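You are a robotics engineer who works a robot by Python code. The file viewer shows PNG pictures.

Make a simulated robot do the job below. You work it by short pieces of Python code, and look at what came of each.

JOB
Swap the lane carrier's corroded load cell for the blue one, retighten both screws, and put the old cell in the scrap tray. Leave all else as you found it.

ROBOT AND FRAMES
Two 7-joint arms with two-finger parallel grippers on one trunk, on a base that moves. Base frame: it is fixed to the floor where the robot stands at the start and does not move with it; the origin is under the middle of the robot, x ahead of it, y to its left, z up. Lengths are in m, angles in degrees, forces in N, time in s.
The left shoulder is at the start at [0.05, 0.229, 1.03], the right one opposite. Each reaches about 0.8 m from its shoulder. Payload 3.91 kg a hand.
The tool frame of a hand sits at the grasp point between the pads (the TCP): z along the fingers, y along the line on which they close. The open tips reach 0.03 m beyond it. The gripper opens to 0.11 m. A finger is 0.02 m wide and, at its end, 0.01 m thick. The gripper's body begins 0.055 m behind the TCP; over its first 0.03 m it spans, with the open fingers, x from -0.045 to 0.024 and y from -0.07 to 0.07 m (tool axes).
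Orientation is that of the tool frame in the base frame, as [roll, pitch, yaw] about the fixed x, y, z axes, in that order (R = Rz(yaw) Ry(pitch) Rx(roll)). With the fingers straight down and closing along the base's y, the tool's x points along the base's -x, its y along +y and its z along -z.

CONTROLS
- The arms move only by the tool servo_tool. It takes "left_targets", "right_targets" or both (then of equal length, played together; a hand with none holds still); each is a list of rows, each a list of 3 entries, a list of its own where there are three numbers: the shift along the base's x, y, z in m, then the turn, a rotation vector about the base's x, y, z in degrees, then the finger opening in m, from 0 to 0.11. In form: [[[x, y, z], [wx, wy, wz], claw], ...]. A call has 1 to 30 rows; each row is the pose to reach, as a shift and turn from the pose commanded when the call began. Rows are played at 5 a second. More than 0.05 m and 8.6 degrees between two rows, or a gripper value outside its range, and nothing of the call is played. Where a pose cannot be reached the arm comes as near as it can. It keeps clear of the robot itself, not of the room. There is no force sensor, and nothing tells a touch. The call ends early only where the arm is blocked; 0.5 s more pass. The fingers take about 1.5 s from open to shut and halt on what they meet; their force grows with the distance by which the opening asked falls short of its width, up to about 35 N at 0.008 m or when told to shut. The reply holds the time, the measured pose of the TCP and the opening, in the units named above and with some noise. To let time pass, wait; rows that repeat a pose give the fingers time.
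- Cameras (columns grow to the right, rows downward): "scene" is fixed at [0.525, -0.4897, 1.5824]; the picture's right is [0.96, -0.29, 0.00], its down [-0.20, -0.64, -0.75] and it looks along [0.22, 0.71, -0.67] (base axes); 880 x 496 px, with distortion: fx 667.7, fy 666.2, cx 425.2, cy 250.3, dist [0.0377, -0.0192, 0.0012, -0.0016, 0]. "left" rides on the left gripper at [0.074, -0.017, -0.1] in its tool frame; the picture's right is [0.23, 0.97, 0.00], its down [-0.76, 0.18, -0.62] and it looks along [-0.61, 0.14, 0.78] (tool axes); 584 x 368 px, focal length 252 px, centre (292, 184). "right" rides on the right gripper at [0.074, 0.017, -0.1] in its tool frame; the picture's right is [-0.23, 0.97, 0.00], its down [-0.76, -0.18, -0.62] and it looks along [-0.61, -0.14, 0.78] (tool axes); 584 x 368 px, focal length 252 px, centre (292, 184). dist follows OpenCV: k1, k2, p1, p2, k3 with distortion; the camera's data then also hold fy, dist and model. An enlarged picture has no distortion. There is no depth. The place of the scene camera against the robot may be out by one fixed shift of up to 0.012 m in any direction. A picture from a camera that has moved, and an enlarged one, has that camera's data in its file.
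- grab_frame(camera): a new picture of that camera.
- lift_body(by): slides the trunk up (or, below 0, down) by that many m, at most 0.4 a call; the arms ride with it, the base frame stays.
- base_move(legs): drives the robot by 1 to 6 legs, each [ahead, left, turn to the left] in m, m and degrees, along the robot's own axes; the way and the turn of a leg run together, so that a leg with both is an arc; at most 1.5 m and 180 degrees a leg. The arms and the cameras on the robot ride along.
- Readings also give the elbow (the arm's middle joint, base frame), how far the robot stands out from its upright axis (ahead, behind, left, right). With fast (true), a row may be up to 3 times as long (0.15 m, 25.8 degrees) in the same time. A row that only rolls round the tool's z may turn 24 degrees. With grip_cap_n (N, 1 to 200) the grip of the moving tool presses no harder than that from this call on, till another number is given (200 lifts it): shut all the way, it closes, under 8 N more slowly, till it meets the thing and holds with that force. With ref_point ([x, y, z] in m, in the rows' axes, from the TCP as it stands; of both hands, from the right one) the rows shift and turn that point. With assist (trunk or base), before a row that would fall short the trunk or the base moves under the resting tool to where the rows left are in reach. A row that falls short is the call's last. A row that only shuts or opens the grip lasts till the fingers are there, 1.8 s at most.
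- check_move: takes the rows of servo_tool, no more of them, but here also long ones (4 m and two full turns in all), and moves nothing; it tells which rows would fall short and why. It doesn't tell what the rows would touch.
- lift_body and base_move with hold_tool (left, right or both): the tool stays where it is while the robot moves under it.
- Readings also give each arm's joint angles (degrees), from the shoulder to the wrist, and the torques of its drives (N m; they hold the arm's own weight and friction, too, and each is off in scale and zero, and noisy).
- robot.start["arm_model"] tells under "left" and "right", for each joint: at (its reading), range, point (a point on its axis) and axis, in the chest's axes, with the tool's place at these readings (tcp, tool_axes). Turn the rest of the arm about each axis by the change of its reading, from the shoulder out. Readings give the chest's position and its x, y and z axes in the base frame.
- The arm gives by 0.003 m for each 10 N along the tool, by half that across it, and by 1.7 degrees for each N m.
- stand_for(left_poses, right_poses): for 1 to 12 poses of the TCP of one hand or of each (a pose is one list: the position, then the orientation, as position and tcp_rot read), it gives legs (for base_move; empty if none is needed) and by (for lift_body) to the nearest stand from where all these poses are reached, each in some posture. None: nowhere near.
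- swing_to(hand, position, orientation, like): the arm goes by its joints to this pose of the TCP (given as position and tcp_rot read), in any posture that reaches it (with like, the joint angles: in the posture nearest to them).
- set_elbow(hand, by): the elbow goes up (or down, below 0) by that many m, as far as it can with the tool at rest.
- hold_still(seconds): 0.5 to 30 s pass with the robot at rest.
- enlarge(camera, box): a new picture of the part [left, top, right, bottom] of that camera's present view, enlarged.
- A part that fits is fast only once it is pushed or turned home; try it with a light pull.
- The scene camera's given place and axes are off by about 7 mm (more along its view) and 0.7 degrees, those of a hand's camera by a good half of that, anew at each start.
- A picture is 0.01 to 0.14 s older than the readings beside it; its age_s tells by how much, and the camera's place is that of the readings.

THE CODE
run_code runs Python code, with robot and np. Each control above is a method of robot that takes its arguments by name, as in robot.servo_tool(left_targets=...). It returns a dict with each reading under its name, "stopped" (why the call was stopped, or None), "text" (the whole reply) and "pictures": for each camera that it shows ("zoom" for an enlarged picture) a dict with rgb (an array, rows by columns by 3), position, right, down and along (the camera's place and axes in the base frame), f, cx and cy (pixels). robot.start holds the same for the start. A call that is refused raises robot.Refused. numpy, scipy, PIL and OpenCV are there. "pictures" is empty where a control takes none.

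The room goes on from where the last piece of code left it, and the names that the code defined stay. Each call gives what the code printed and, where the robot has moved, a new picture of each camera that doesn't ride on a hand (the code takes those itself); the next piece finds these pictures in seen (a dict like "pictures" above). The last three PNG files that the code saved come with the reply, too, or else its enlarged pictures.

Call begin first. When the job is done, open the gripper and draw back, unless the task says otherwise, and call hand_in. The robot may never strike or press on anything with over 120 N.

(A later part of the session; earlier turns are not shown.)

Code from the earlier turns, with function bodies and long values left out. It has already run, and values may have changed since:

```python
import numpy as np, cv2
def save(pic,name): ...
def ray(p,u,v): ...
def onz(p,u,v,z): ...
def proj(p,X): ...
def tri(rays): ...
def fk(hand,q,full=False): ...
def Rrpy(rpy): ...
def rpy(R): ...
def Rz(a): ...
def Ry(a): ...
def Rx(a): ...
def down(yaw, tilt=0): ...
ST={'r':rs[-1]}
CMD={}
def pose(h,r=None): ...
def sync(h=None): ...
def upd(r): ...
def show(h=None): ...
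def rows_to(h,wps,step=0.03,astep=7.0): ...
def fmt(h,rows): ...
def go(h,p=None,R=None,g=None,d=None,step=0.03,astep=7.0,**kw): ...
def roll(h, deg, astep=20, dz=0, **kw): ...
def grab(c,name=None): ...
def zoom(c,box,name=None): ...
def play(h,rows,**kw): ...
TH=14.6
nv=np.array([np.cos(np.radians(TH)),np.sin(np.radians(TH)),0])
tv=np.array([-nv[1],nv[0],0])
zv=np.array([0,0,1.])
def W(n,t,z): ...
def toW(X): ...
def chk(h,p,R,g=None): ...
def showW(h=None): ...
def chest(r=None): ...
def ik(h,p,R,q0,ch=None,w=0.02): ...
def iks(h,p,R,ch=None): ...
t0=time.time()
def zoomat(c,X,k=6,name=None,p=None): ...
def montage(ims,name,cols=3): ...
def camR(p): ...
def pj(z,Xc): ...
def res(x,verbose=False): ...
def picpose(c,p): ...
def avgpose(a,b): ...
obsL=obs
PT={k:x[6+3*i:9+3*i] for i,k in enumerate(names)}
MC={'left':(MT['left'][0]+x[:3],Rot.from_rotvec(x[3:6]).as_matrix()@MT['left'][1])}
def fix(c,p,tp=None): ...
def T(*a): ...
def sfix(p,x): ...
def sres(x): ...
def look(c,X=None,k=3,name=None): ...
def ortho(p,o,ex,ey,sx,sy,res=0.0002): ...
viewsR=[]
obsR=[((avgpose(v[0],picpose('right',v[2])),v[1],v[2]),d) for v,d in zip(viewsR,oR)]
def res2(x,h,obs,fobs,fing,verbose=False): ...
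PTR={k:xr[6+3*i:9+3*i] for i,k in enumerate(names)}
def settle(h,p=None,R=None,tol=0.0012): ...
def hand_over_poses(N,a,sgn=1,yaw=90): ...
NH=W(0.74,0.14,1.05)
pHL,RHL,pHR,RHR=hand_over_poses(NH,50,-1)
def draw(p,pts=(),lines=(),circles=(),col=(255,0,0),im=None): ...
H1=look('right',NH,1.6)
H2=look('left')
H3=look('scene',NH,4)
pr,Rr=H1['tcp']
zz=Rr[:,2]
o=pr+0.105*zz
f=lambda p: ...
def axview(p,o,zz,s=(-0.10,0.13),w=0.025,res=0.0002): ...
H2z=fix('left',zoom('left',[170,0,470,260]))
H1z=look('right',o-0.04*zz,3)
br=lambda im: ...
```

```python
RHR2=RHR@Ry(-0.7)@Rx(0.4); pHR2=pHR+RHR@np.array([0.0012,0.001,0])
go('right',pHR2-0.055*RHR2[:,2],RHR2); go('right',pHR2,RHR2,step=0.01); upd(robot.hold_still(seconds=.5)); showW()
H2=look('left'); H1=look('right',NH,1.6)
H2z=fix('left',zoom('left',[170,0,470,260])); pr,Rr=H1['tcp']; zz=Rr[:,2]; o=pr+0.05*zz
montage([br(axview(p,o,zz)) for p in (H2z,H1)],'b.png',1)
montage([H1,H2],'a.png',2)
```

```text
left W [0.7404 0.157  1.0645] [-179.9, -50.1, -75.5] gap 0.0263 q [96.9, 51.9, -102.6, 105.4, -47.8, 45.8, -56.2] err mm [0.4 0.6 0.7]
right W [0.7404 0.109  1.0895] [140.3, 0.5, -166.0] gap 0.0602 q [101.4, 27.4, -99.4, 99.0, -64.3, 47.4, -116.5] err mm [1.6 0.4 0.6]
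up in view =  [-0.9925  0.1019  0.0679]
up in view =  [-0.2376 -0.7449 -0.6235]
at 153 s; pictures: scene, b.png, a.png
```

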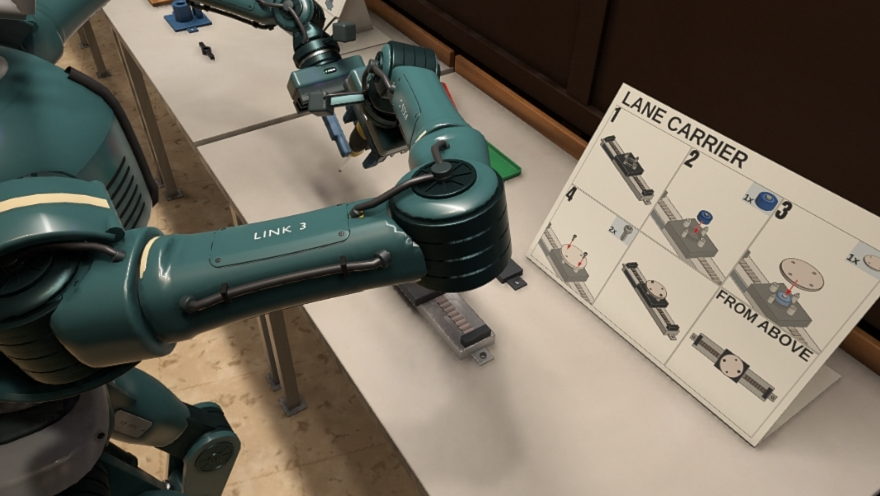

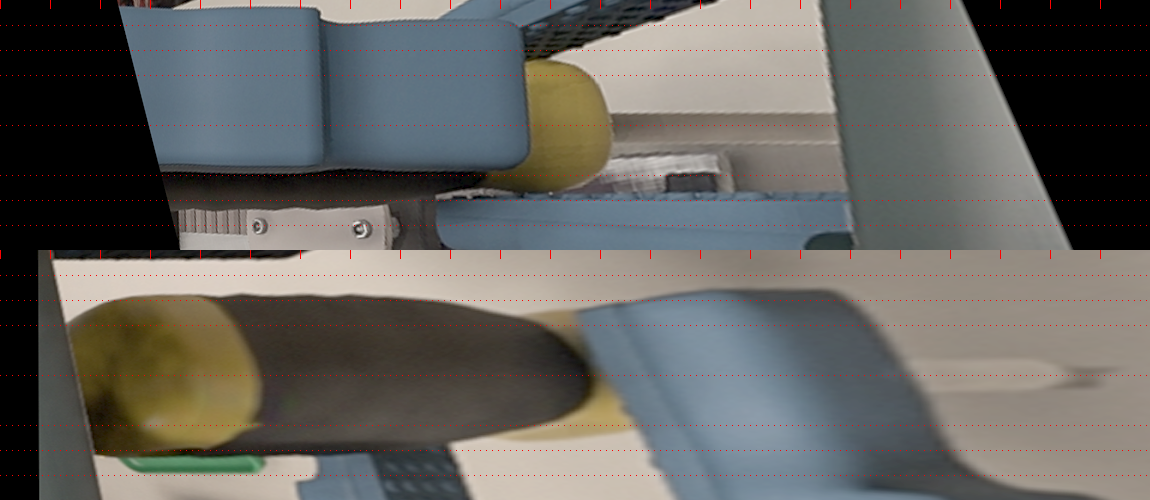

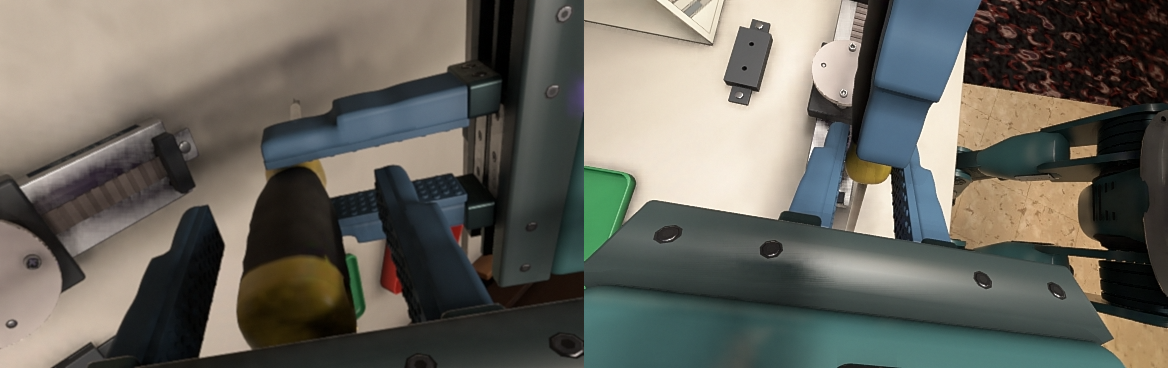

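```python
go('right',g=0.036); go('right',g=0.0); upd(robot.hold_still(seconds=.5)); showW()
Ha=look('right',NH,1.6)
go('left',g=0.05); upd(robot.hold_still(seconds=.5)); showW()
Hb=look('right',NH,1.6)
go('left',d=-0.06*RHL[:,2],step=0.015)
Hc=look('right',NH,1.6); Hd=look('left'); showW()
montage([Ha,Hb,Hc,Hd],'a.png',2)
```

```text
left W [0.7407 0.1565 1.0636] [-179.8, -50.0, -75.6] gap 0.0263 q [96.9, 51.9, -102.7, 105.4, -47.8, 45.8, -56.2] err mm [ 0.7 -0.  -0.2]
right W [0.7404 0.1092 1.0896] [140.2, 0.5, -166.0] gap 0.029 q [101.4, 27.4, -99.4, 99.0, -64.3, 47.4, -116.6] err mm [1.6 0.6 0.7]
left W [0.7408 0.1564 1.0636] [-179.8, -50.0, -75.6] gap 0.0502 q [96.8, 51.9, -102.7, 105.4, -47.8, 45.8, -56.2] err mm [ 0.8 -0.  -0.2]
right W [0.7405 0.109  1.0893] [140.3, 0.4, -166.0] gap 0.029 q [101.5, 27.4, -99.4, 99.0, -64.3, 47.4, -116.5] err mm [1.7 0.3 0.4]
left W [0.7384 0.2024 1.105 ] [-179.9, -50.0, -75.5] gap 0.0502 q [101.0, 58.4, -100.8, 105.2, -44.1, 54.1, -58.3] err mm [-1.6 -0.   2.6]
right W [0.7404 0.109  1.0892] [140.3, 0.4, -166.0] gap 0.029 q [101.3, 27.4, -99.5, 99.0, -64.4, 47.3, -116.6] err mm [1.6 0.4 0.3]
at 157 s; pictures: scene, a.png
```

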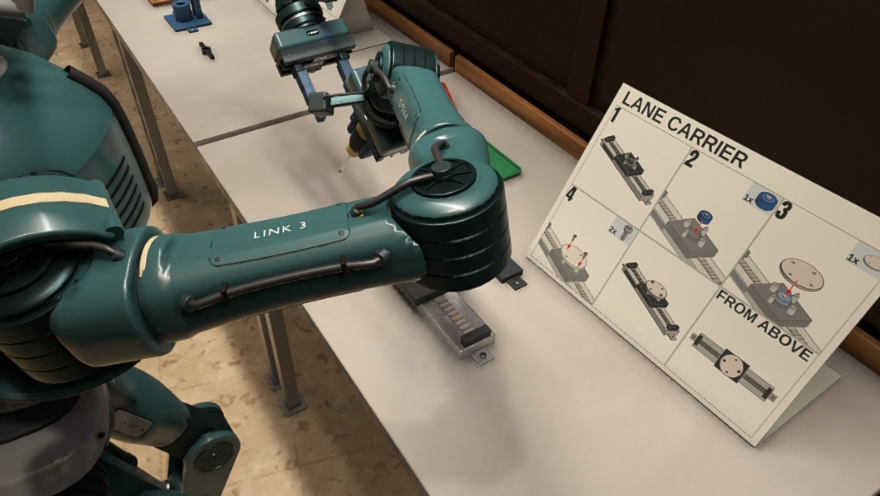

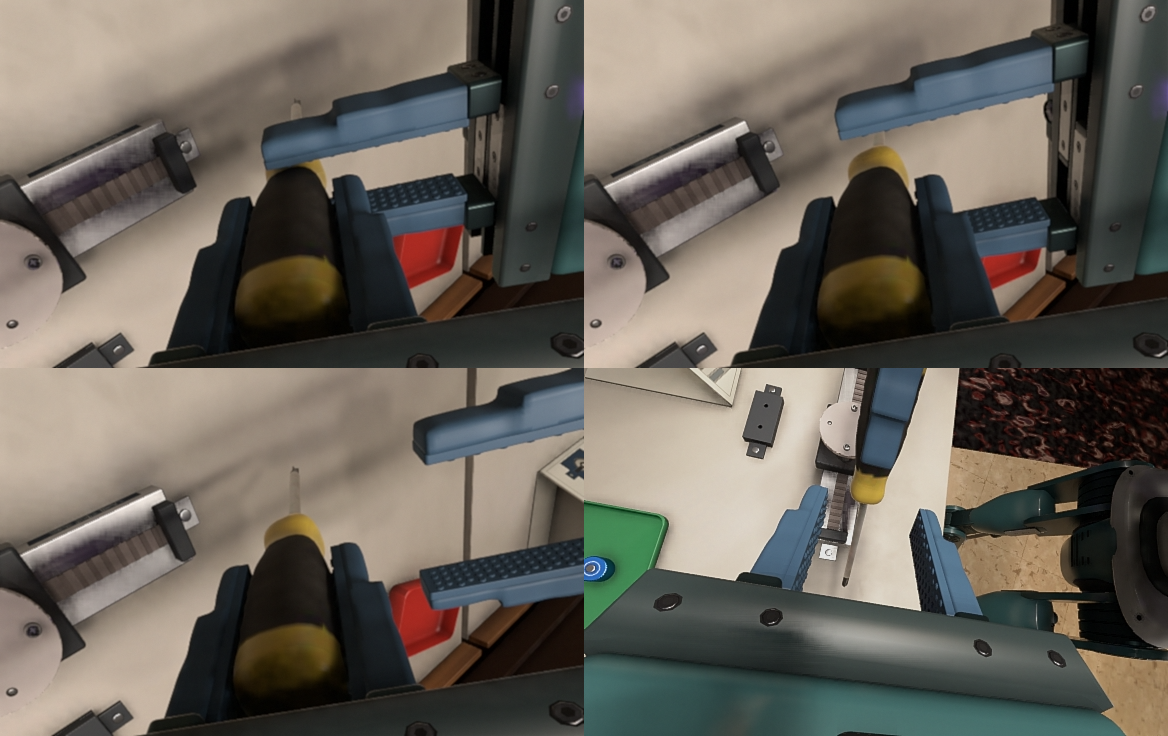

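```python
go('left',W(0.72,0.33,1.10),down(TH+60,-20),g=0.11)
SB=(PT['SB']+PTR['SB'])/2; SA=(PT['SA']+PTR['SA'])/2; P1=(PT['P1']+PTR['P1'])/2; P2=(PT['P2']+PTR['P2'])/2
go('right',SB+zv*(0.17+0.05),down(TH)); showW()
for yaw in [-35,-50]:
  for tilt in [25,40]:
    R=down(TH+yaw,tilt); hz=Rz(TH+yaw)@np.array([1.,0,0]); p=SB-0.04*hz+0.045*zv
    q=ik('left',p,R,np.array([95,20,-100,90,-80,60,-100.])); print(yaw,tilt,np.round(q[0]),round(q[1],2),round(q[2]),q[3],'cam',toW(p+R@MC['left'][0]))
```

```text
left W [0.7197 0.3327 1.1005] [179.8, -19.9, -105.2] gap 0.1102 q [109.9, 60.2, -103.2, 98.7, -59.9, 90.0, -81.4] err mm [-0.3  2.7  0.5]
right W [0.7708 0.0353 1.1424] [179.9, 0.0, -165.4] gap 0.029 q [117.7, 14.2, -106.8, 80.6, -61.9, 85.8, -118.9] err mm [ 1.   0.1 -0.1]
-35 25 [  90.   22. -102.  109. -116.   64. -121.] 0.0 35 [0.6362 0.3962 1.2024] cam [0.6411 0.109  1.0252]
-35 40 [  86.   27. -105.  117. -139.   59. -108.] 0.0 25 [0.6262 0.4202 1.1842] cam [0.6319 0.1155 0.9954]
-50 25 [  92.   26. -105.  107. -108.   55. -142.] 0.0 30 [0.6303 0.4124 1.2125] cam [0.6646 0.1398 1.0252]
-50 40 [  87.   32. -104.  114. -129.   46. -131.] 0.0 30 [0.6136 0.4464 1.1861] cam [0.6573 0.1484 0.9954]
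at 161 s; pictures: scene
```

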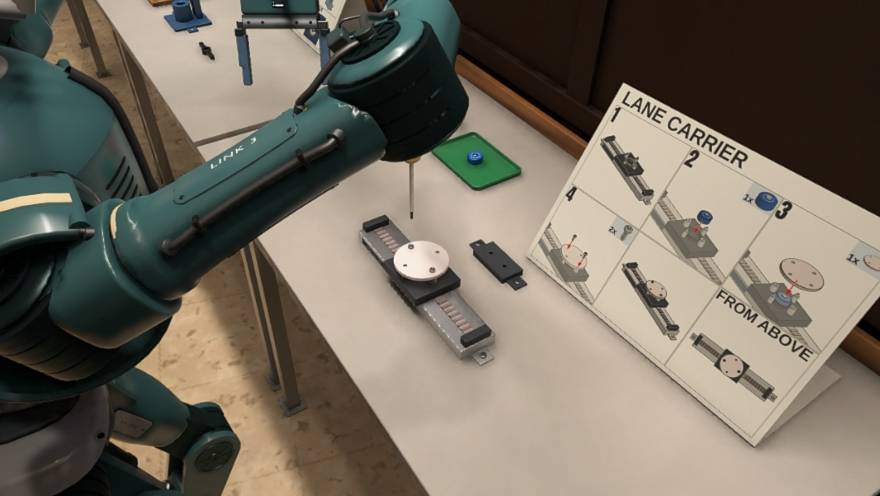

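```python
def watch(X,yaw=-40,tilt=42,back=0.05,up=0.042):
    hz=Rz(TH+yaw)@np.array([1.,0,0]); return X-back*hz+up*zv,down(TH+yaw,tilt)
pW,RW=watch(SB)
go('left',W(0.66,0.22,1.03),down(TH-40,30)); go('left',pW+W(-0.04,0.04,0.03),RW); go('left',pW,RW,step=0.015); showW('left')
go('right',SB+zv*(0.17+0.015)); upd(robot.hold_still(seconds=.5))
look('left',name='b.png')
tipv=[]
for i in range(7):
    if i: roll('right',45); upd(robot.hold_still(seconds=.5))
    X=SB+0.010*zv
    a=look('left',X,6); b=look('right',X,6); c=look('scene',X,12) 
    tipv.append((b['tcp'],a,b,c,CMD['right'])); showW('right')
montage([v[1]['rgb'][:,150:440] for v in tipv]+[v[2]['rgb'][:,150:440] for v in tipv]+[v[3]['rgb'][60:428,295:585] for v in tipv],'a.png',7)
```

```text
left W [0.7316 0.0688 0.9666] [179.8, 42.0, 154.5] gap 0.1102 q [83.6, 31.2, -104.8, 118.4, -143.0, 54.1, -112.9] err mm [0.1 1.4 2.1]
right W [0.7711 0.0373 1.1066] [179.8, 0.0, -165.4] gap 0.029 q [113.9, 14.5, -108.6, 83.3, -65.2, 81.3, -117.2] err mm [ 1.3  2.  -0.9]
right W [0.7708 0.0361 1.1055] [179.9, 0.0, 149.9] gap 0.029 q [117.8, 13.2, -114.0, 83.6, -60.5, 77.8, -74.2] err mm [ 1.   0.8 -2. ]
right W [0.7715 0.0358 1.1065] [-179.9, -0.1, 104.8] gap 0.029 q [121.8, 11.0, -120.3, 83.1, -54.7, 73.8, -32.0] err mm [ 1.8  0.5 -1. ]
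right W [0.7716 0.0352 1.1068] [179.9, 0.0, 59.7] gap 0.029 q [126.6, 8.0, -127.6, 83.3, -47.3, 69.3, 9.4] err mm [ 1.8 -0.  -0.7]
right W [0.7704 0.0343 1.1064] [180.0, 0.0, 14.8] gap 0.029 q [127.0, 7.9, -127.9, 83.5, -46.7, 69.2, 54.0] err mm [ 0.7 -1.  -1.1]
right W [0.7708 0.0341 1.1067] [180.0, 0.1, -30.1] gap 0.029 q [127.7, 7.4, -129.1, 83.5, -45.4, 68.4, 98.1] err mm [ 1.  -1.2 -0.8]
right W [0.7705 0.0357 1.1072] [-179.9, 0.2, -75.4] gap 0.029 q [128.7, 6.6, -130.6, 83.8, -43.8, 67.3, 142.7] err mm [ 0.7  0.4 -0.3]
at 177 s; pictures: scene, b.png
```

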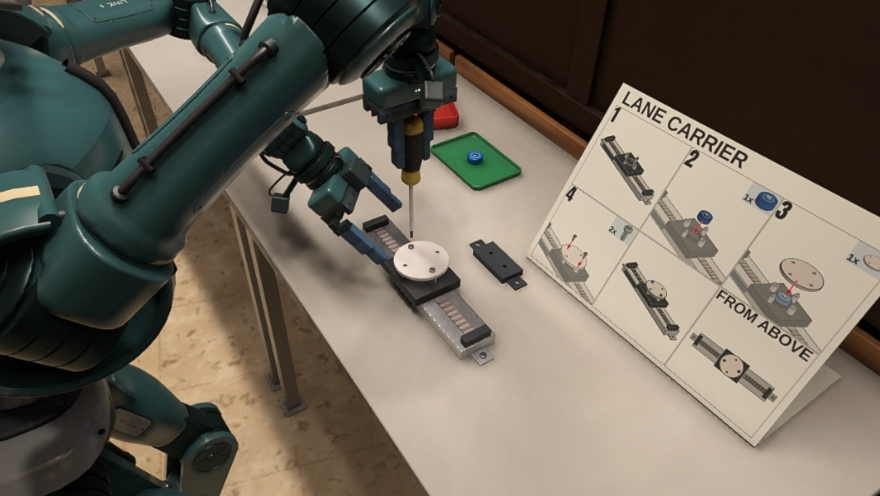

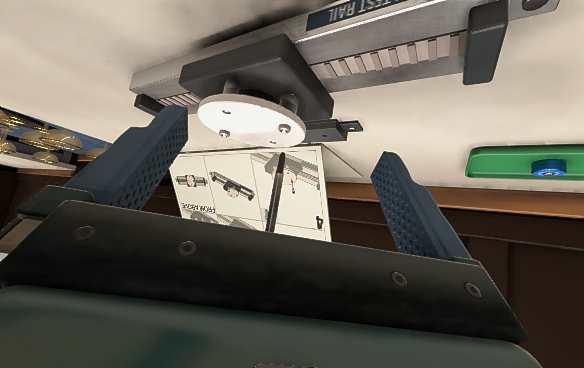

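```python
def side(p,X,w=0.008,zr=(-0.008,0.024),res=0.00007,marks=True,gam=0.7):
    # upright view on the plane through X that faces the camera; ticks each mm
    d=X-p['position']; d/=np.linalg.norm(d); ex=np.cross(d,zv); ex/=np.linalg.norm(ex)
    im=ortho(p,X,ex,zv,(-w,w),zr,res); im=(255*(im/255.)**gam).astype(np.uint8)
    if marks:
        c=int(round(w/res)); r0=int(round(zr[1]/res))
        im[::8,c]=(255,0,0); im[r0,::8]=(255,0,0)
    return im,ex
montage([side(v[1],SB)[0] for v in tipv]+[side(v[3],SB)[0] for v in tipv],'a.png',7)
print(toW(side(tipv[0][1],SB)[1]),toW(side(tipv[0][3],SB)[1]))
montage([v[2]['rgb'][:,170:410] for v in tipv],'b.png',7)
```

```text
[-0.5864 -0.81    0.    ] [ 0.8597 -0.5108  0.    ]
at 177 s; pictures: a.png, b.png
```

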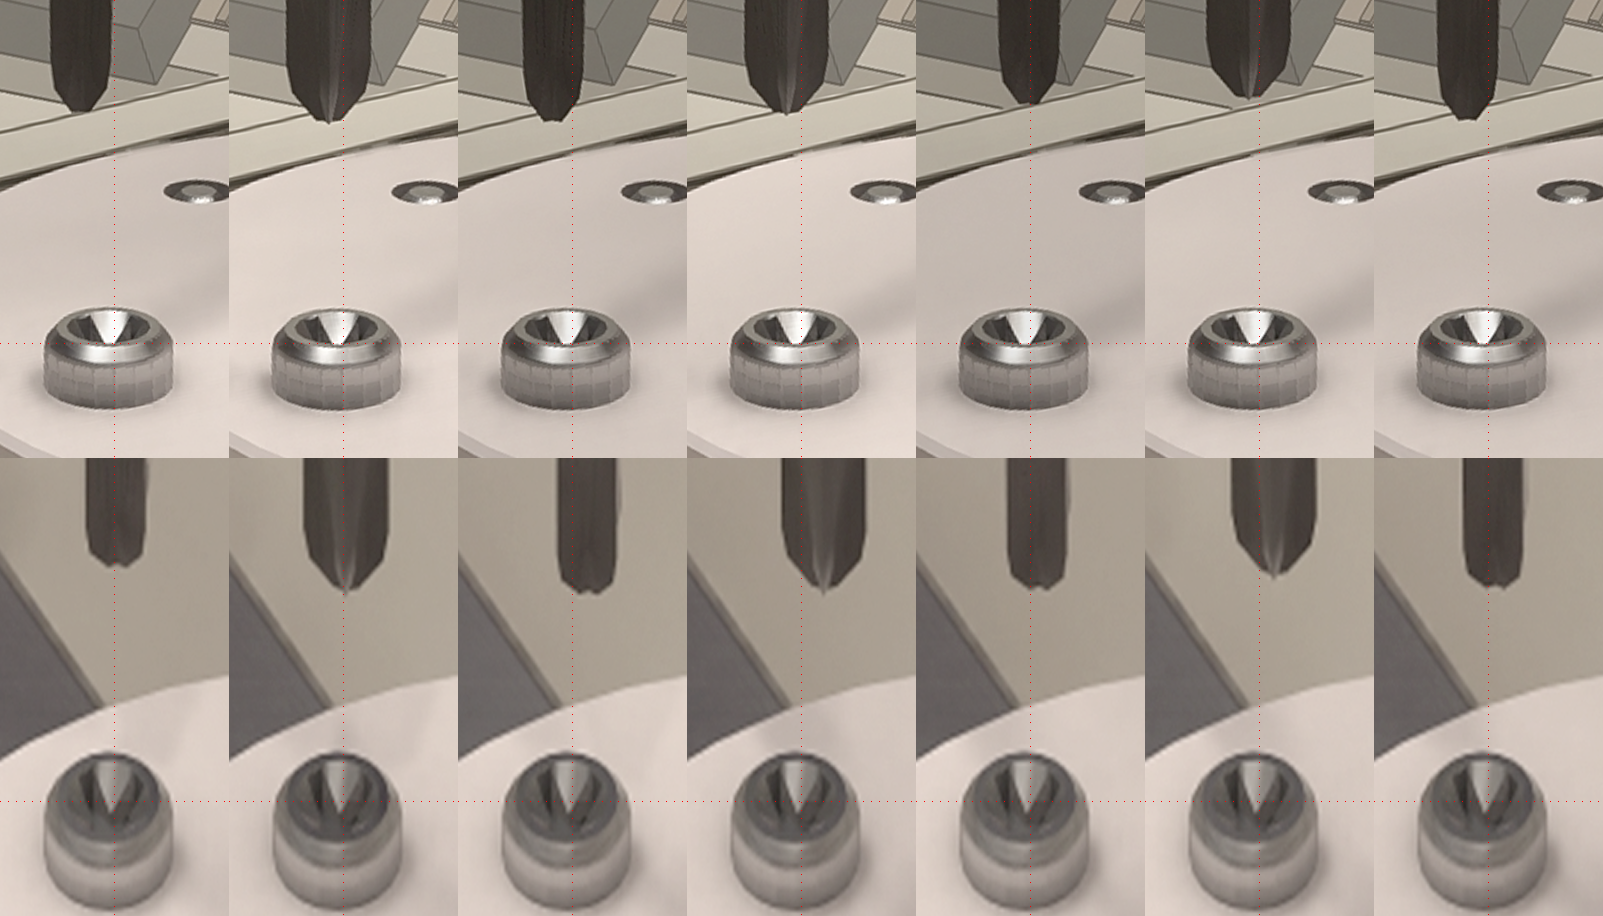

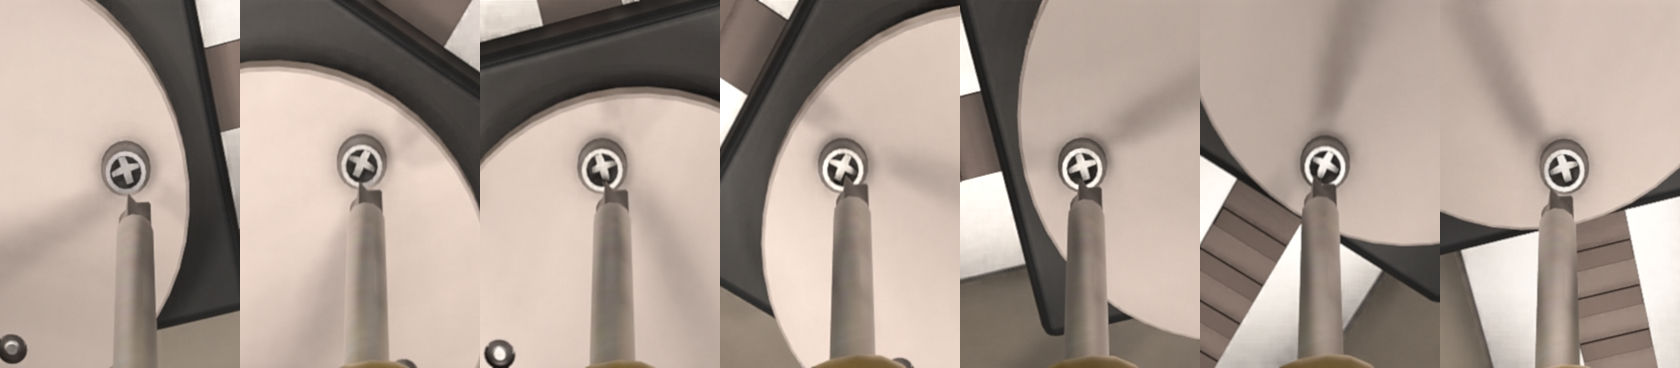

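```python
def top(p,X,w=0.007,res=0.00005,gam=0.7,marks=True):
    # seen from above: right = -t (robot's right), up = +n
    im=ortho(p,X,-tv,nv,(-w,w),(-w,w),res); im=(255*(im/255.)**gam).astype(np.uint8)
    if marks:
        c=int(round(w/res)); im[::8,c]=(255,0,0); im[c,::8]=(255,0,0)
    return im
vR=[fix('right',v[2],o[0][0]) for v,o in zip(viewsR,obsR)]
vL=[fix('left',o[0][2],o[0][0]) for o in obsL]
montage([top(tipv[i][2],SB) for i in (0,2,4,6)]+[top(vL[9],SB)]+[top(vL[i],SA) for i in (3,4,7,9)]+[top(vR[6],SA)],'a.png',5)
```

```text
at 177 s; pictures: a.png
```

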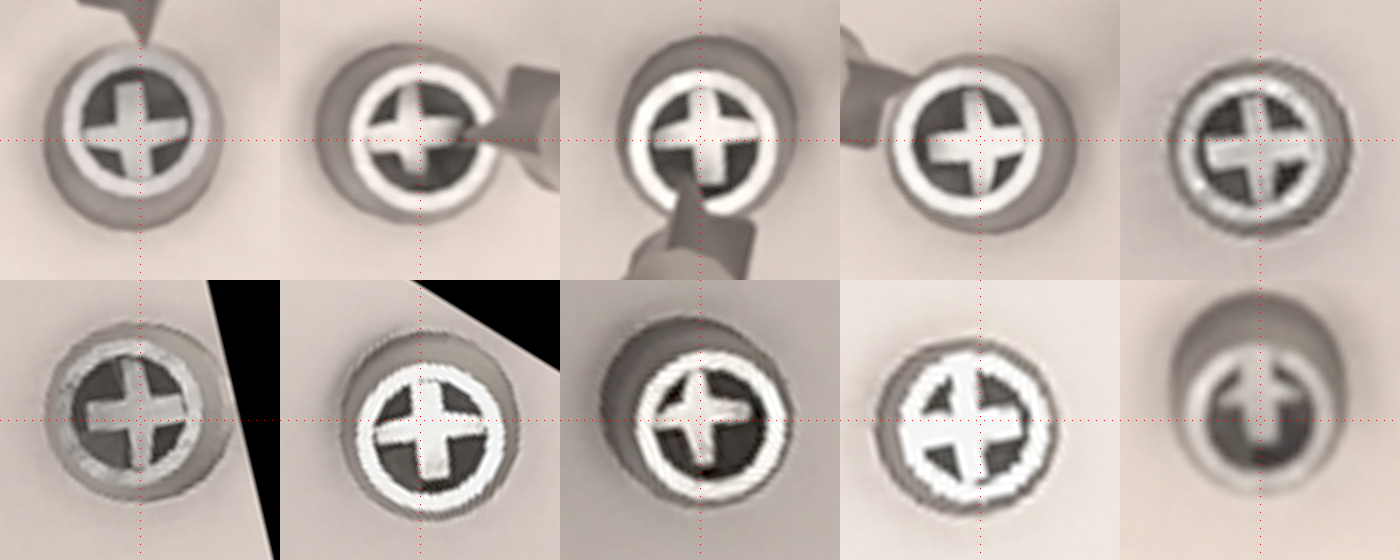

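```python
TIP=0.169; ZH=0.9226
def views3(X,name='a.png',zr=(-0.008,0.014),w=0.009,res=0.00005,rt=True):
    a=look('left',X,6); c=look('scene',X,12); ims=[side(a,X,w,zr,res)[0],side(c,X,w,zr,res)[0]]
    b=None
    if rt: b=look('right',X,6); ims.append(top(b,X,w=w,res=res))
    if name: montage(ims,name,len(ims))
    return ims,(a,b,c)
def tq(h): return np.array(ST['r'][h+'_joint torques'])
def force(h,t0,t1=None):
    t1=tq(h) if t1 is None else t1
    P,R,pts,ax=fk(h,ST['r'][h+'_joint angles'],True); c,A=chest()
    J=np.array([np.r_[np.cross(ax[i],P-pts[i]),ax[i]] for i in range(7)])
    F=np.linalg.lstsq(J[:,:3],t1-t0,rcond=None)[0]
    return toW(A@F)
off=W(-0.001,-0.0003,0)
go('right',SB*[1,1,0]+off+zv*(ZH+TIP+0.003),down(TH-277),step=0.005); upd(robot.hold_still(seconds=.5)); showW('right'); print(tq('right'))
ims,_=views3(SB)
print([l for l in ST['r']['text'].split('\n') if 'allow' in l])
```

```text
right W [0.7691 0.0348 1.0929] [-179.9, 0.2, -82.3] gap 0.029 q [128.5, 5.9, -132.5, 84.7, -43.1, 64.8, 149.3] err mm [ 0.3 -0.2 -1.7]
[13.82  1.67  5.06 -4.98  0.25  0.08  0.11]
[]
at 179 s; pictures: scene, a.png
```

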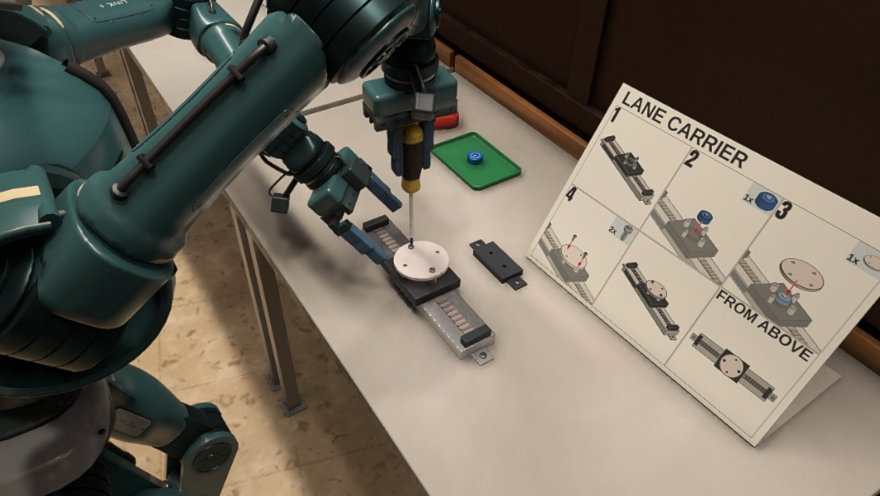

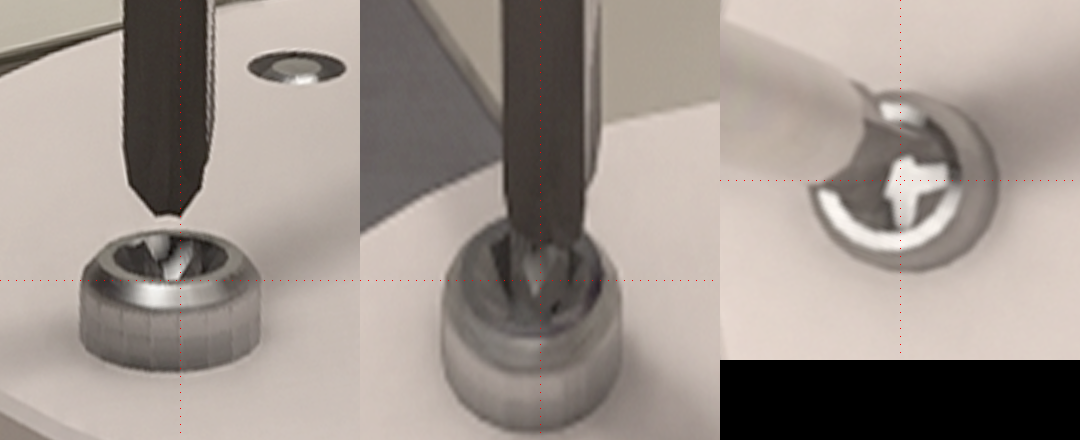

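```python
off=off+W(-0.00085,0.0006,0)
allims=[]
for dz in [0.002,-0.001,-0.003,-0.005]:
    go('right',SB*[1,1,0]+off+zv*(ZH+TIP+0.001+dz)); upd(robot.hold_still(seconds=.5)); showW('right')
    if dz>0: t0=tq('right')
    print(tq('right'),force('right',t0))
    ims,_=views3(SB,None,rt=False); allims.append(ims)
montage([i[0] for i in allims]+[i[1] for i in allims],'a.png',4)
```

```text
right W [0.7674 0.0348 1.0937] [-179.9, 0.2, -82.3] gap 0.029 q [128.6, 5.8, -132.4, 84.9, -43.1, 64.7, 149.4] err mm [-0.5 -0.8 -0.9]
[13.99  1.62  4.74 -5.11  0.25  0.09  0.13] [0. 0. 0.]
right W [0.7678 0.0347 1.0903] [-179.9, 0.2, -82.3] gap 0.029 q [128.4, 5.7, -132.6, 85.1, -43.3, 64.3, 149.7] err mm [-0.1 -0.9 -1.3]
[13.89  1.73  5.05 -5.04  0.26  0.09  0.1 ] [-0.2664  0.254   0.1379]
right W [0.7683 0.0344 1.0897] [-179.8, 0.1, -82.3] gap 0.029 q [128.3, 5.6, -132.7, 85.2, -43.5, 64.1, 149.8] err mm [ 0.4 -1.2  0.1]
[13.41  1.14  4.69 -4.39  0.38  0.09  0.11] [-1.1829  0.3284 -1.1985]
right W [0.7684 0.0343 1.0897] [-179.8, 0.1, -82.3] gap 0.029 q [128.2, 5.6, -132.7, 85.1, -43.5, 64.1, 149.7] err mm [ 0.4 -1.3  2.1]
[11.74  1.03  4.08 -3.86  0.33 -0.06  0.14] [-0.4133  0.4683 -4.973 ]
at 183 s; pictures: scene, a.png
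```

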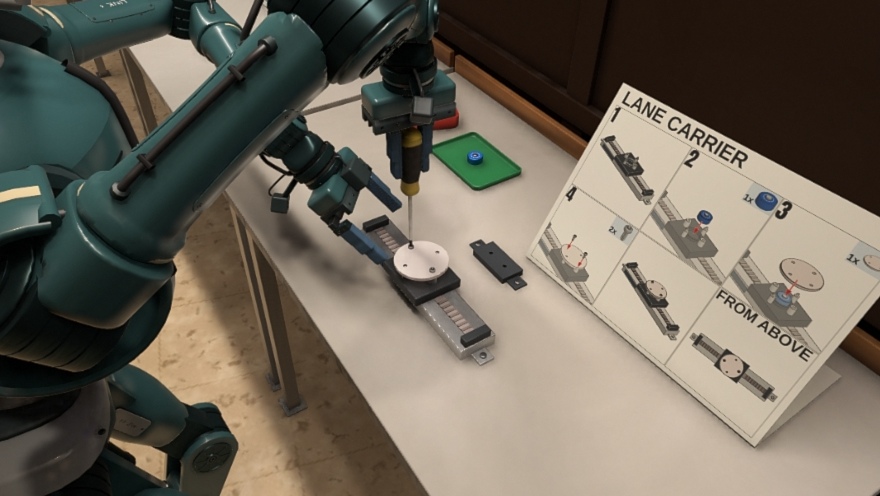

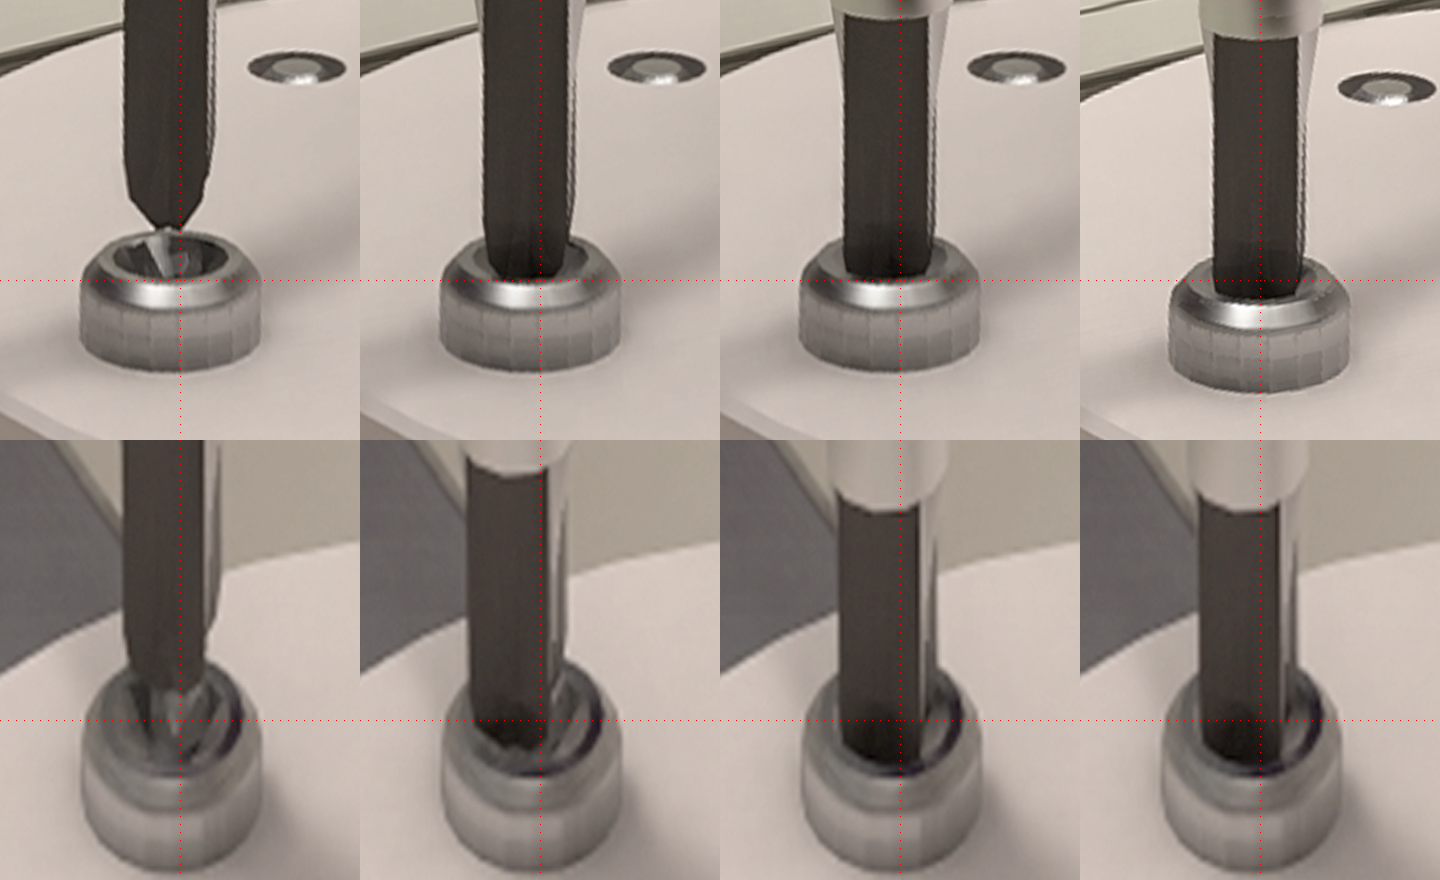

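```python
go('right',d=[0,0,-0.001])
allims=[]
for a in [-10,-10,-20,-20]:
    roll('right',a,astep=5); showW('right'); print(tq('right'),force('right',t0))
    ims,_=views3(SB,None,rt=False); allims.append(ims)
montage([i[0] for i in allims]+[i[1] for i in allims],'a.png',4)
```

```text
right W [0.7684 0.0347 1.0878] [-179.8, 0.1, -72.5] gap 0.029 q [127.0, 6.6, -130.9, 84.8, -45.4, 65.4, 140.9] err mm [ 0.5 -0.9  1.2]
[10.58  0.15  4.01 -3.    0.42  0.24  0.05] [-1.9804  1.1977 -7.2026]
right W [0.7678 0.0344 1.0879] [-179.7, 0.1, -62.3] gap 0.029 q [126.1, 7.6, -129.3, 85.2, -47.6, 66.1, 132.2] err mm [-0.2 -1.2  1.3]
[11.3   1.07  3.72 -3.14  0.22  0.03  0.07] [-1.7232 -0.3453 -5.6875]
right W [0.7685 0.0343 1.0879] [-179.8, 0.1, -42.6] gap 0.029 q [123.7, 9.2, -125.8, 84.8, -51.2, 68.5, 114.1] err mm [ 0.5 -1.3  1.3]
[10.37  0.32  4.03 -2.27  0.42 -0.01  0.08] [-3.4547  1.0853 -7.1836]
right W [0.7683 0.0351 1.0879] [-180.0, -0.1, -22.7] gap 0.029 q [121.6, 10.4, -122.5, 84.7, -54.7, 70.8, 96.0] err mm [ 0.4 -0.5  1.3]
[11.6  -0.21  4.65 -2.29  0.71 -0.17  0.15] [-4.6871  2.1152 -4.5873]
at 188 s; pictures: scene, a.png
```

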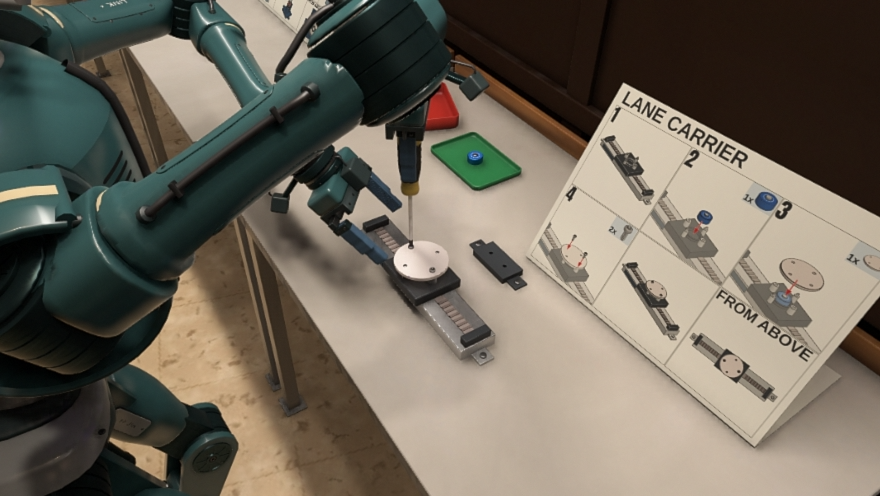

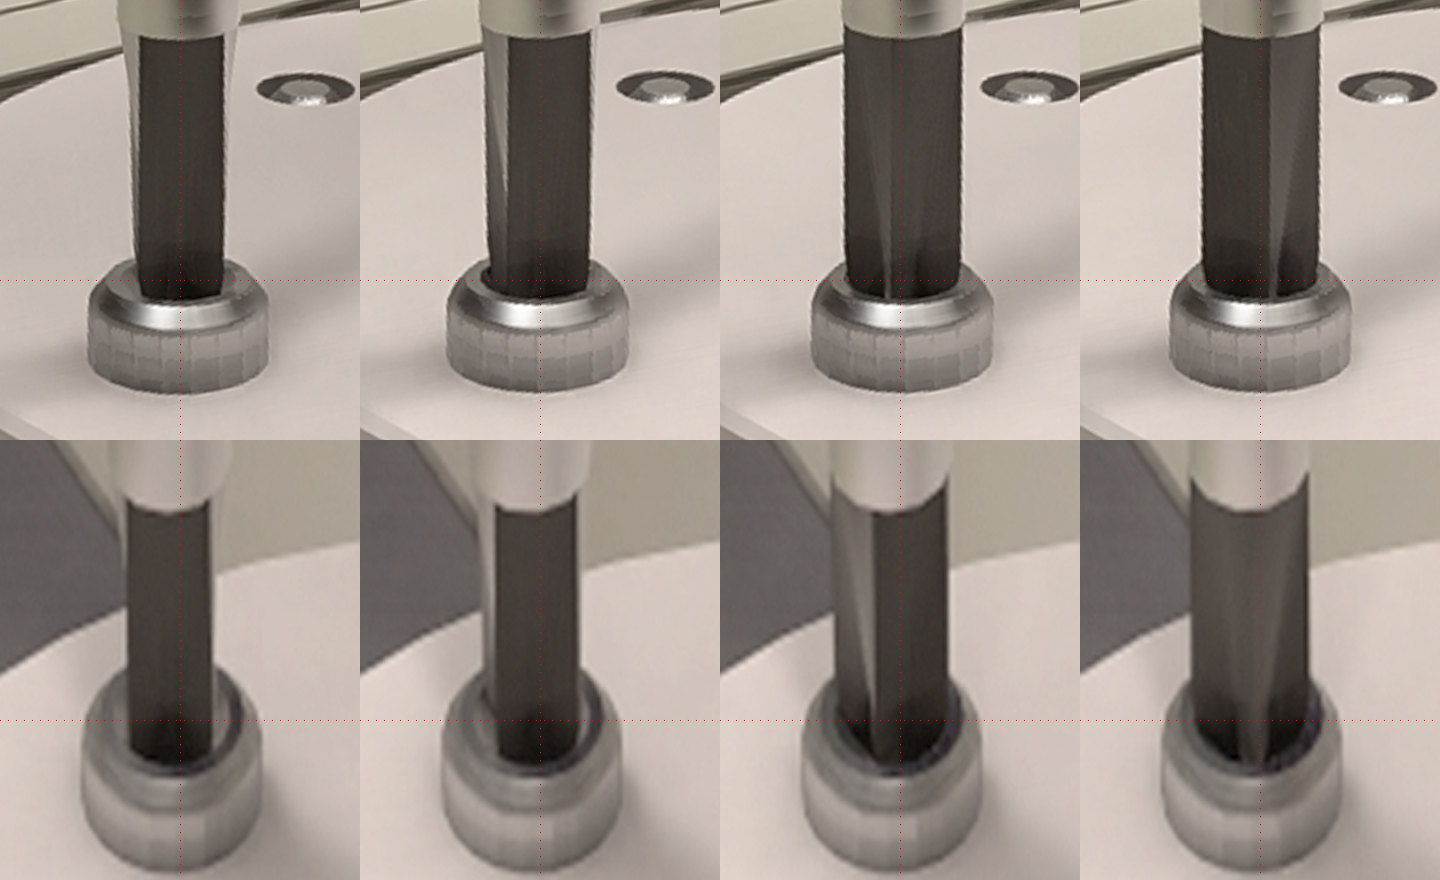

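```python
go('right',d=[0,0,0.018],step=0.006); upd(robot.hold_still(seconds=.5)); showW('right'); print(tq('right'))
ims,_=views3(SB)
```

```text
right W [0.7688 0.0357 1.1034] [180.0, 0.4, -22.6] gap 0.029 q [122.6, 10.9, -121.4, 83.9, -53.5, 72.8, 95.2] err mm [ 0.9  0.1 -1.2]
[13.89  0.81  5.87 -4.29  0.19  0.07  0.11]
at 189 s; pictures: scene, a.png
```

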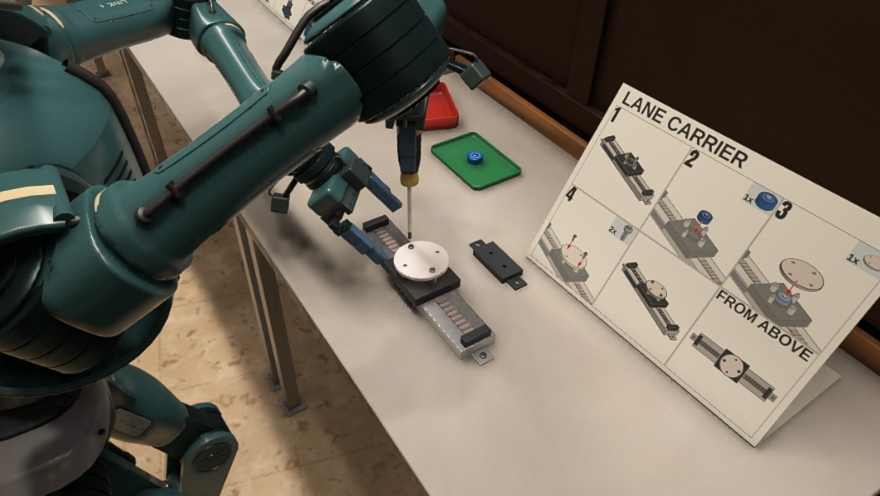

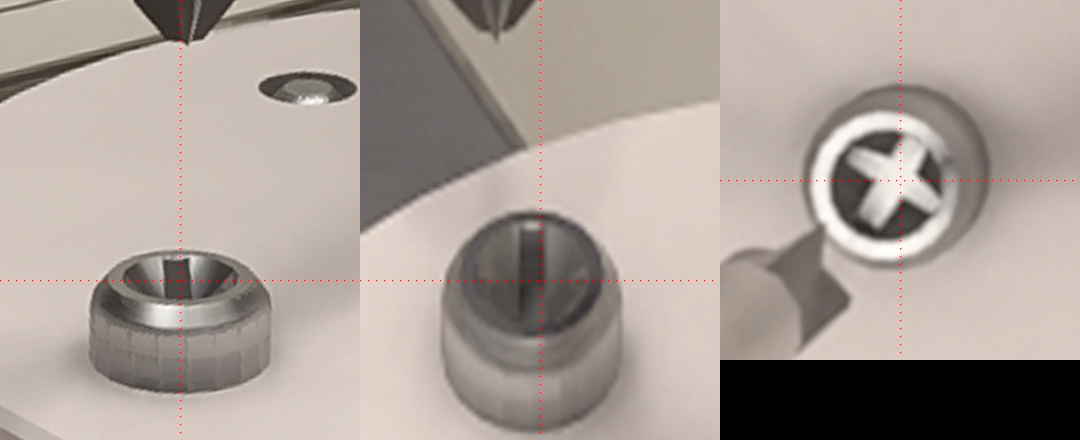

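```python
def intool(p,z=TIP,w=0.012,res=0.00005,c=(0,0)):
    P,R=p['tcp']; im=ortho(p,P+R@np.array([c[0],c[1],z]),R[:,1],R[:,0],(-w,w),(-w,w),res); im=(255*(im/255.)**0.7).astype(np.uint8)
    k=int(round(w/res)); im[::8,k]=(255,0,0); im[k,::8]=(255,0,0); return im
b=_[1]
montage([intool(tipv[0][2]),intool(tipv[6][2]),intool(b)],'a.png',3)
```

```text
at 189 s; pictures: a.png
```

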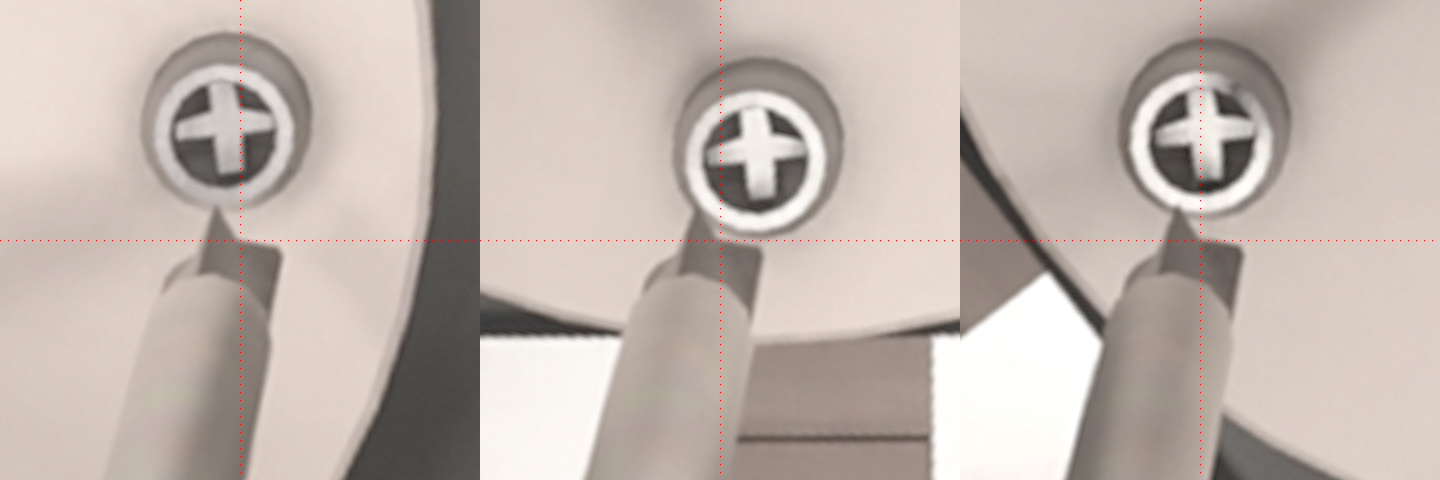

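```python
from scipy.ndimage import gaussian_filter, map_coordinates
from scipy.optimize import minimize
def projN(p,X):
    d=X-p['position']; w=d@p['along']
    return p['cx']+p['f']*(d@p['right'])/w, p['cy']+p.get('fy',p['f'])*(d@p['down'])/w
def gray(p,s=0.8): return gaussian_filter(p['rgb'].astype(float).mean(2),s)
def samp(g,p,X):
    u,v=projN(p,X); return map_coordinates(g,[v,u],order=1,mode='nearest')
ANG=np.linspace(0,2*np.pi,72,endpoint=False); CIR=np.c_[np.cos(ANG),np.sin(ANG),0*ANG]
def findhead(p,X0,rng=0.004):
    g=np.log(gray(p)+10); d=p['position']-X0; d[2]=0; d/=np.linalg.norm(d); near=CIR@d>0.1; far=CIR@d<-0.1
    def sc(C):
        C=np.atleast_2d(C)[:,None,:]
        def e(r,dz,m): 
            c=CIR[m]; return samp(g,p,C+c*(r+0.00025)+dz*zv)-samp(g,p,C+c*(r-0.00025)+dz*zv)
        al=np.ones(72,bool)
        return np.minimum(np.abs(e(0.00285,0,al)),0.5).mean(1)+0.5*np.minimum(np.abs(e(0.0036,0,al)),0.4).mean(1)+1.5*np.clip(e(0.0045,-0.0038,near),-0.4,0.4).mean(1)+0.7*np.clip(e(0.0045,-0.001,far),-0.4,0.4).mean(1)
    a=np.arange(-rng,rng+1e-9,0.0002); G=X0+np.array([[i,j,0] for i in a for j in a]); C=G[np.argmax(sc(G))]
    a=np.arange(-0.0002,0.00021,0.00004); G=C+np.array([[i,j,0] for i in a for j in a]); s=sc(G); C=G[np.argmax(s)]
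    v=np.mean([samp(g,p,C-0.0026*zv+CIR*r) for r in (0.0013,0.0016,0.0019)],0); h=(v*np.exp(4j*ANG)).mean()
    return C,s.max(),(np.degrees(np.angle(h))/4-TH+45)%90-45,abs(h)
SBt=np.r_[SB[:2],ZH]; SAt=np.r_[SA[:2],ZH]
for v in [t[2] for t in tipv]+[b]:
    C,s,a,m=findhead(v,SBt); P,R=v['tcp']; print(np.round(toW(P+R[:,2]*TIP-C)*1000,2),round(s,2),round(a,1),round(m,2))
A_=np.array([[-0.5864,-0.81],[0.8597,-0.5108]])
print(np.linalg.solve(A_,np.array([[-1.9,-0.67,-0.95,-0.6,0.39,-0.32,-1.09,0.3],[0.53,0.53,1.44,2.0,0.95,1.44,0.74,-1.75]])).T)
```

```text
[ 1.4   1.89 15.21] 1.36 5.8 0.25
[ 1.07  0.55 14.53] 1.33 5.5 0.25
[ 2.42  0.23 15.25] 1.33 6.0 0.26
[ 2.59 -0.91 15.17] 1.26 6.2 0.27
[ 0.95 -1.41 15.84] 1.31 5.5 0.3
[ 1.19 -1.08 16.06] 1.35 5.5 0.3
[ 0.75 -0.09 15.5 ] 1.33 5.7 0.28
[-1.74  0.34 12.62] 1.38 -31.2 0.31
[[ 1.4056  1.3281]
 [ 0.7747  0.2663]
 [ 1.6585 -0.0278]
 [ 1.9344 -0.6597]
 [ 0.5726 -0.896 ]
 [ 1.3353 -0.5717]
 [ 1.1609  0.5052]
 [-1.5772  0.7715]]
at 189 s; pictures: none, as the robot has not moved
```

```python
TIPV=np.array([-0.0003,-0.00055,0.169]); BL=11.0
def yawR():
    # tool yaw relative to TH, unwrapped by joint 7 (about -118 at yaw 0, +145 at -270)
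    R=CMD['right'][1]; y=np.degrees(np.arctan2(-R[1,0],-R[0,0]))-TH
    ye=-(ST['r']['right_joint angles'][6]+120)
    return y+360*round((ye-y)/360)
def setyaw(y,astep=20):
    d=yawR()-y
    if abs(d)>0.3: roll('right',d,astep=astep)
def measure(X):
    b=look('right',X,6); C,s,a,m=findhead(b,X); P,R=b['tcp']; e=P+R@TIPV-C
    return e,s,a,m,b,C
def align(X,ytarget=None,tol=0.0005,verbose=True):
    # tip is to be above the head at X; ytarget: (lo,hi) window of 90 deg for the yaw
    for it in range(5):
        e,s,a,m,b,C=measure(X)
        if verbose: print('   align',np.round(toW(e)*1000,2),'score',round(s,2),'cross',round(a,1),round(m,2),'yaw',round(yawR(),1))
        if s<0.45: raise RuntimeError('head not found')
        if ytarget is not None:
            y=(a-BL-ytarget)%90+ytarget
            if it>0: y=yawR()+((a-BL-yawR()+45)%90-45)
            if abs(y-yawR())>3 and m>0.06: setyaw(y); continue
        if np.linalg.norm(e[:2])<tol: return e,a,b
        go('right',d=[-e[0],-e[1],0])
    return e,a,b
def tipto(X,h,step=0.01): go('right',p=np.r_[CMD['right'][0][:2],X[2]+TIP+0.001+h],step=step)
def sideimg(X):
    a=look('left',X,6); return side(a,X,0.008,(-0.008,0.012),0.00007)[0]
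def unscrew(X,deg=270,rise=0.0,press=0.0025):
    tipto(X,0.012); setyaw(-275) ; e,a,b=align(X,-315+25)
    t0=tq('right'); tipto(X,0.002); tipto(X,-0.003-press,step=0.003)
    i1=sideimg(SREF); zs=pose('right')[0][2]-TIP; f1=force('right',t0)
    roll('right',-deg,astep=12,dz=rise); i2=sideimg(SREF); ze=pose('right')[0][2]-TIP; t7=tq('right')[6]
    tipto(X,0.012+rise,step=0.005); i3=sideimg(SREF)
    e2,s,a2,m,b,C=measure(X+rise*zv)
    print('stroke: cross',round(a,1),'->',round(a2,1),'tip z',round(zs,4),round(ze,4),'F',np.round(f1,1),'t7',t7,'yaw',round(yawR(),1),'q7',ST['r']['right_joint angles'][6],'end off',np.round(toW(e2)*1000,1))
    return [i1,i2,i3,top(b,C,w=0.008,res=0.00007)]
SREF=SBt
ims=unscrew(SBt,260)
montage(ims,'a.png',4)
```

```text
align [-0.68  0.63 12.58] score 1.23 cross -31.0 0.27 yaw -275.0
   align [-1.13 -0.04 12.06] score 1.34 cross -31.3 0.33 yaw -222.0
   align [-1.02 -0.03 12.03] score 1.33 cross -31.1 0.33 yaw -222.0
   align [ 0.57  0.22 11.91] score 1.32 cross -31.3 0.32 yaw -222.0
   align [ 0.4   0.32 11.8 ] score 1.33 cross -31.4 0.31 yaw -222.0
stroke: cross -31.4 -> 45.0 tip z 0.9204 0.9205 F [-0.8 -0.2 -4.7] t7 0.1 yaw 38.0 q7 -151.7 end off [ 1.6 -1.3 11.3]
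at 201 s; pictures: scene, a.png
```

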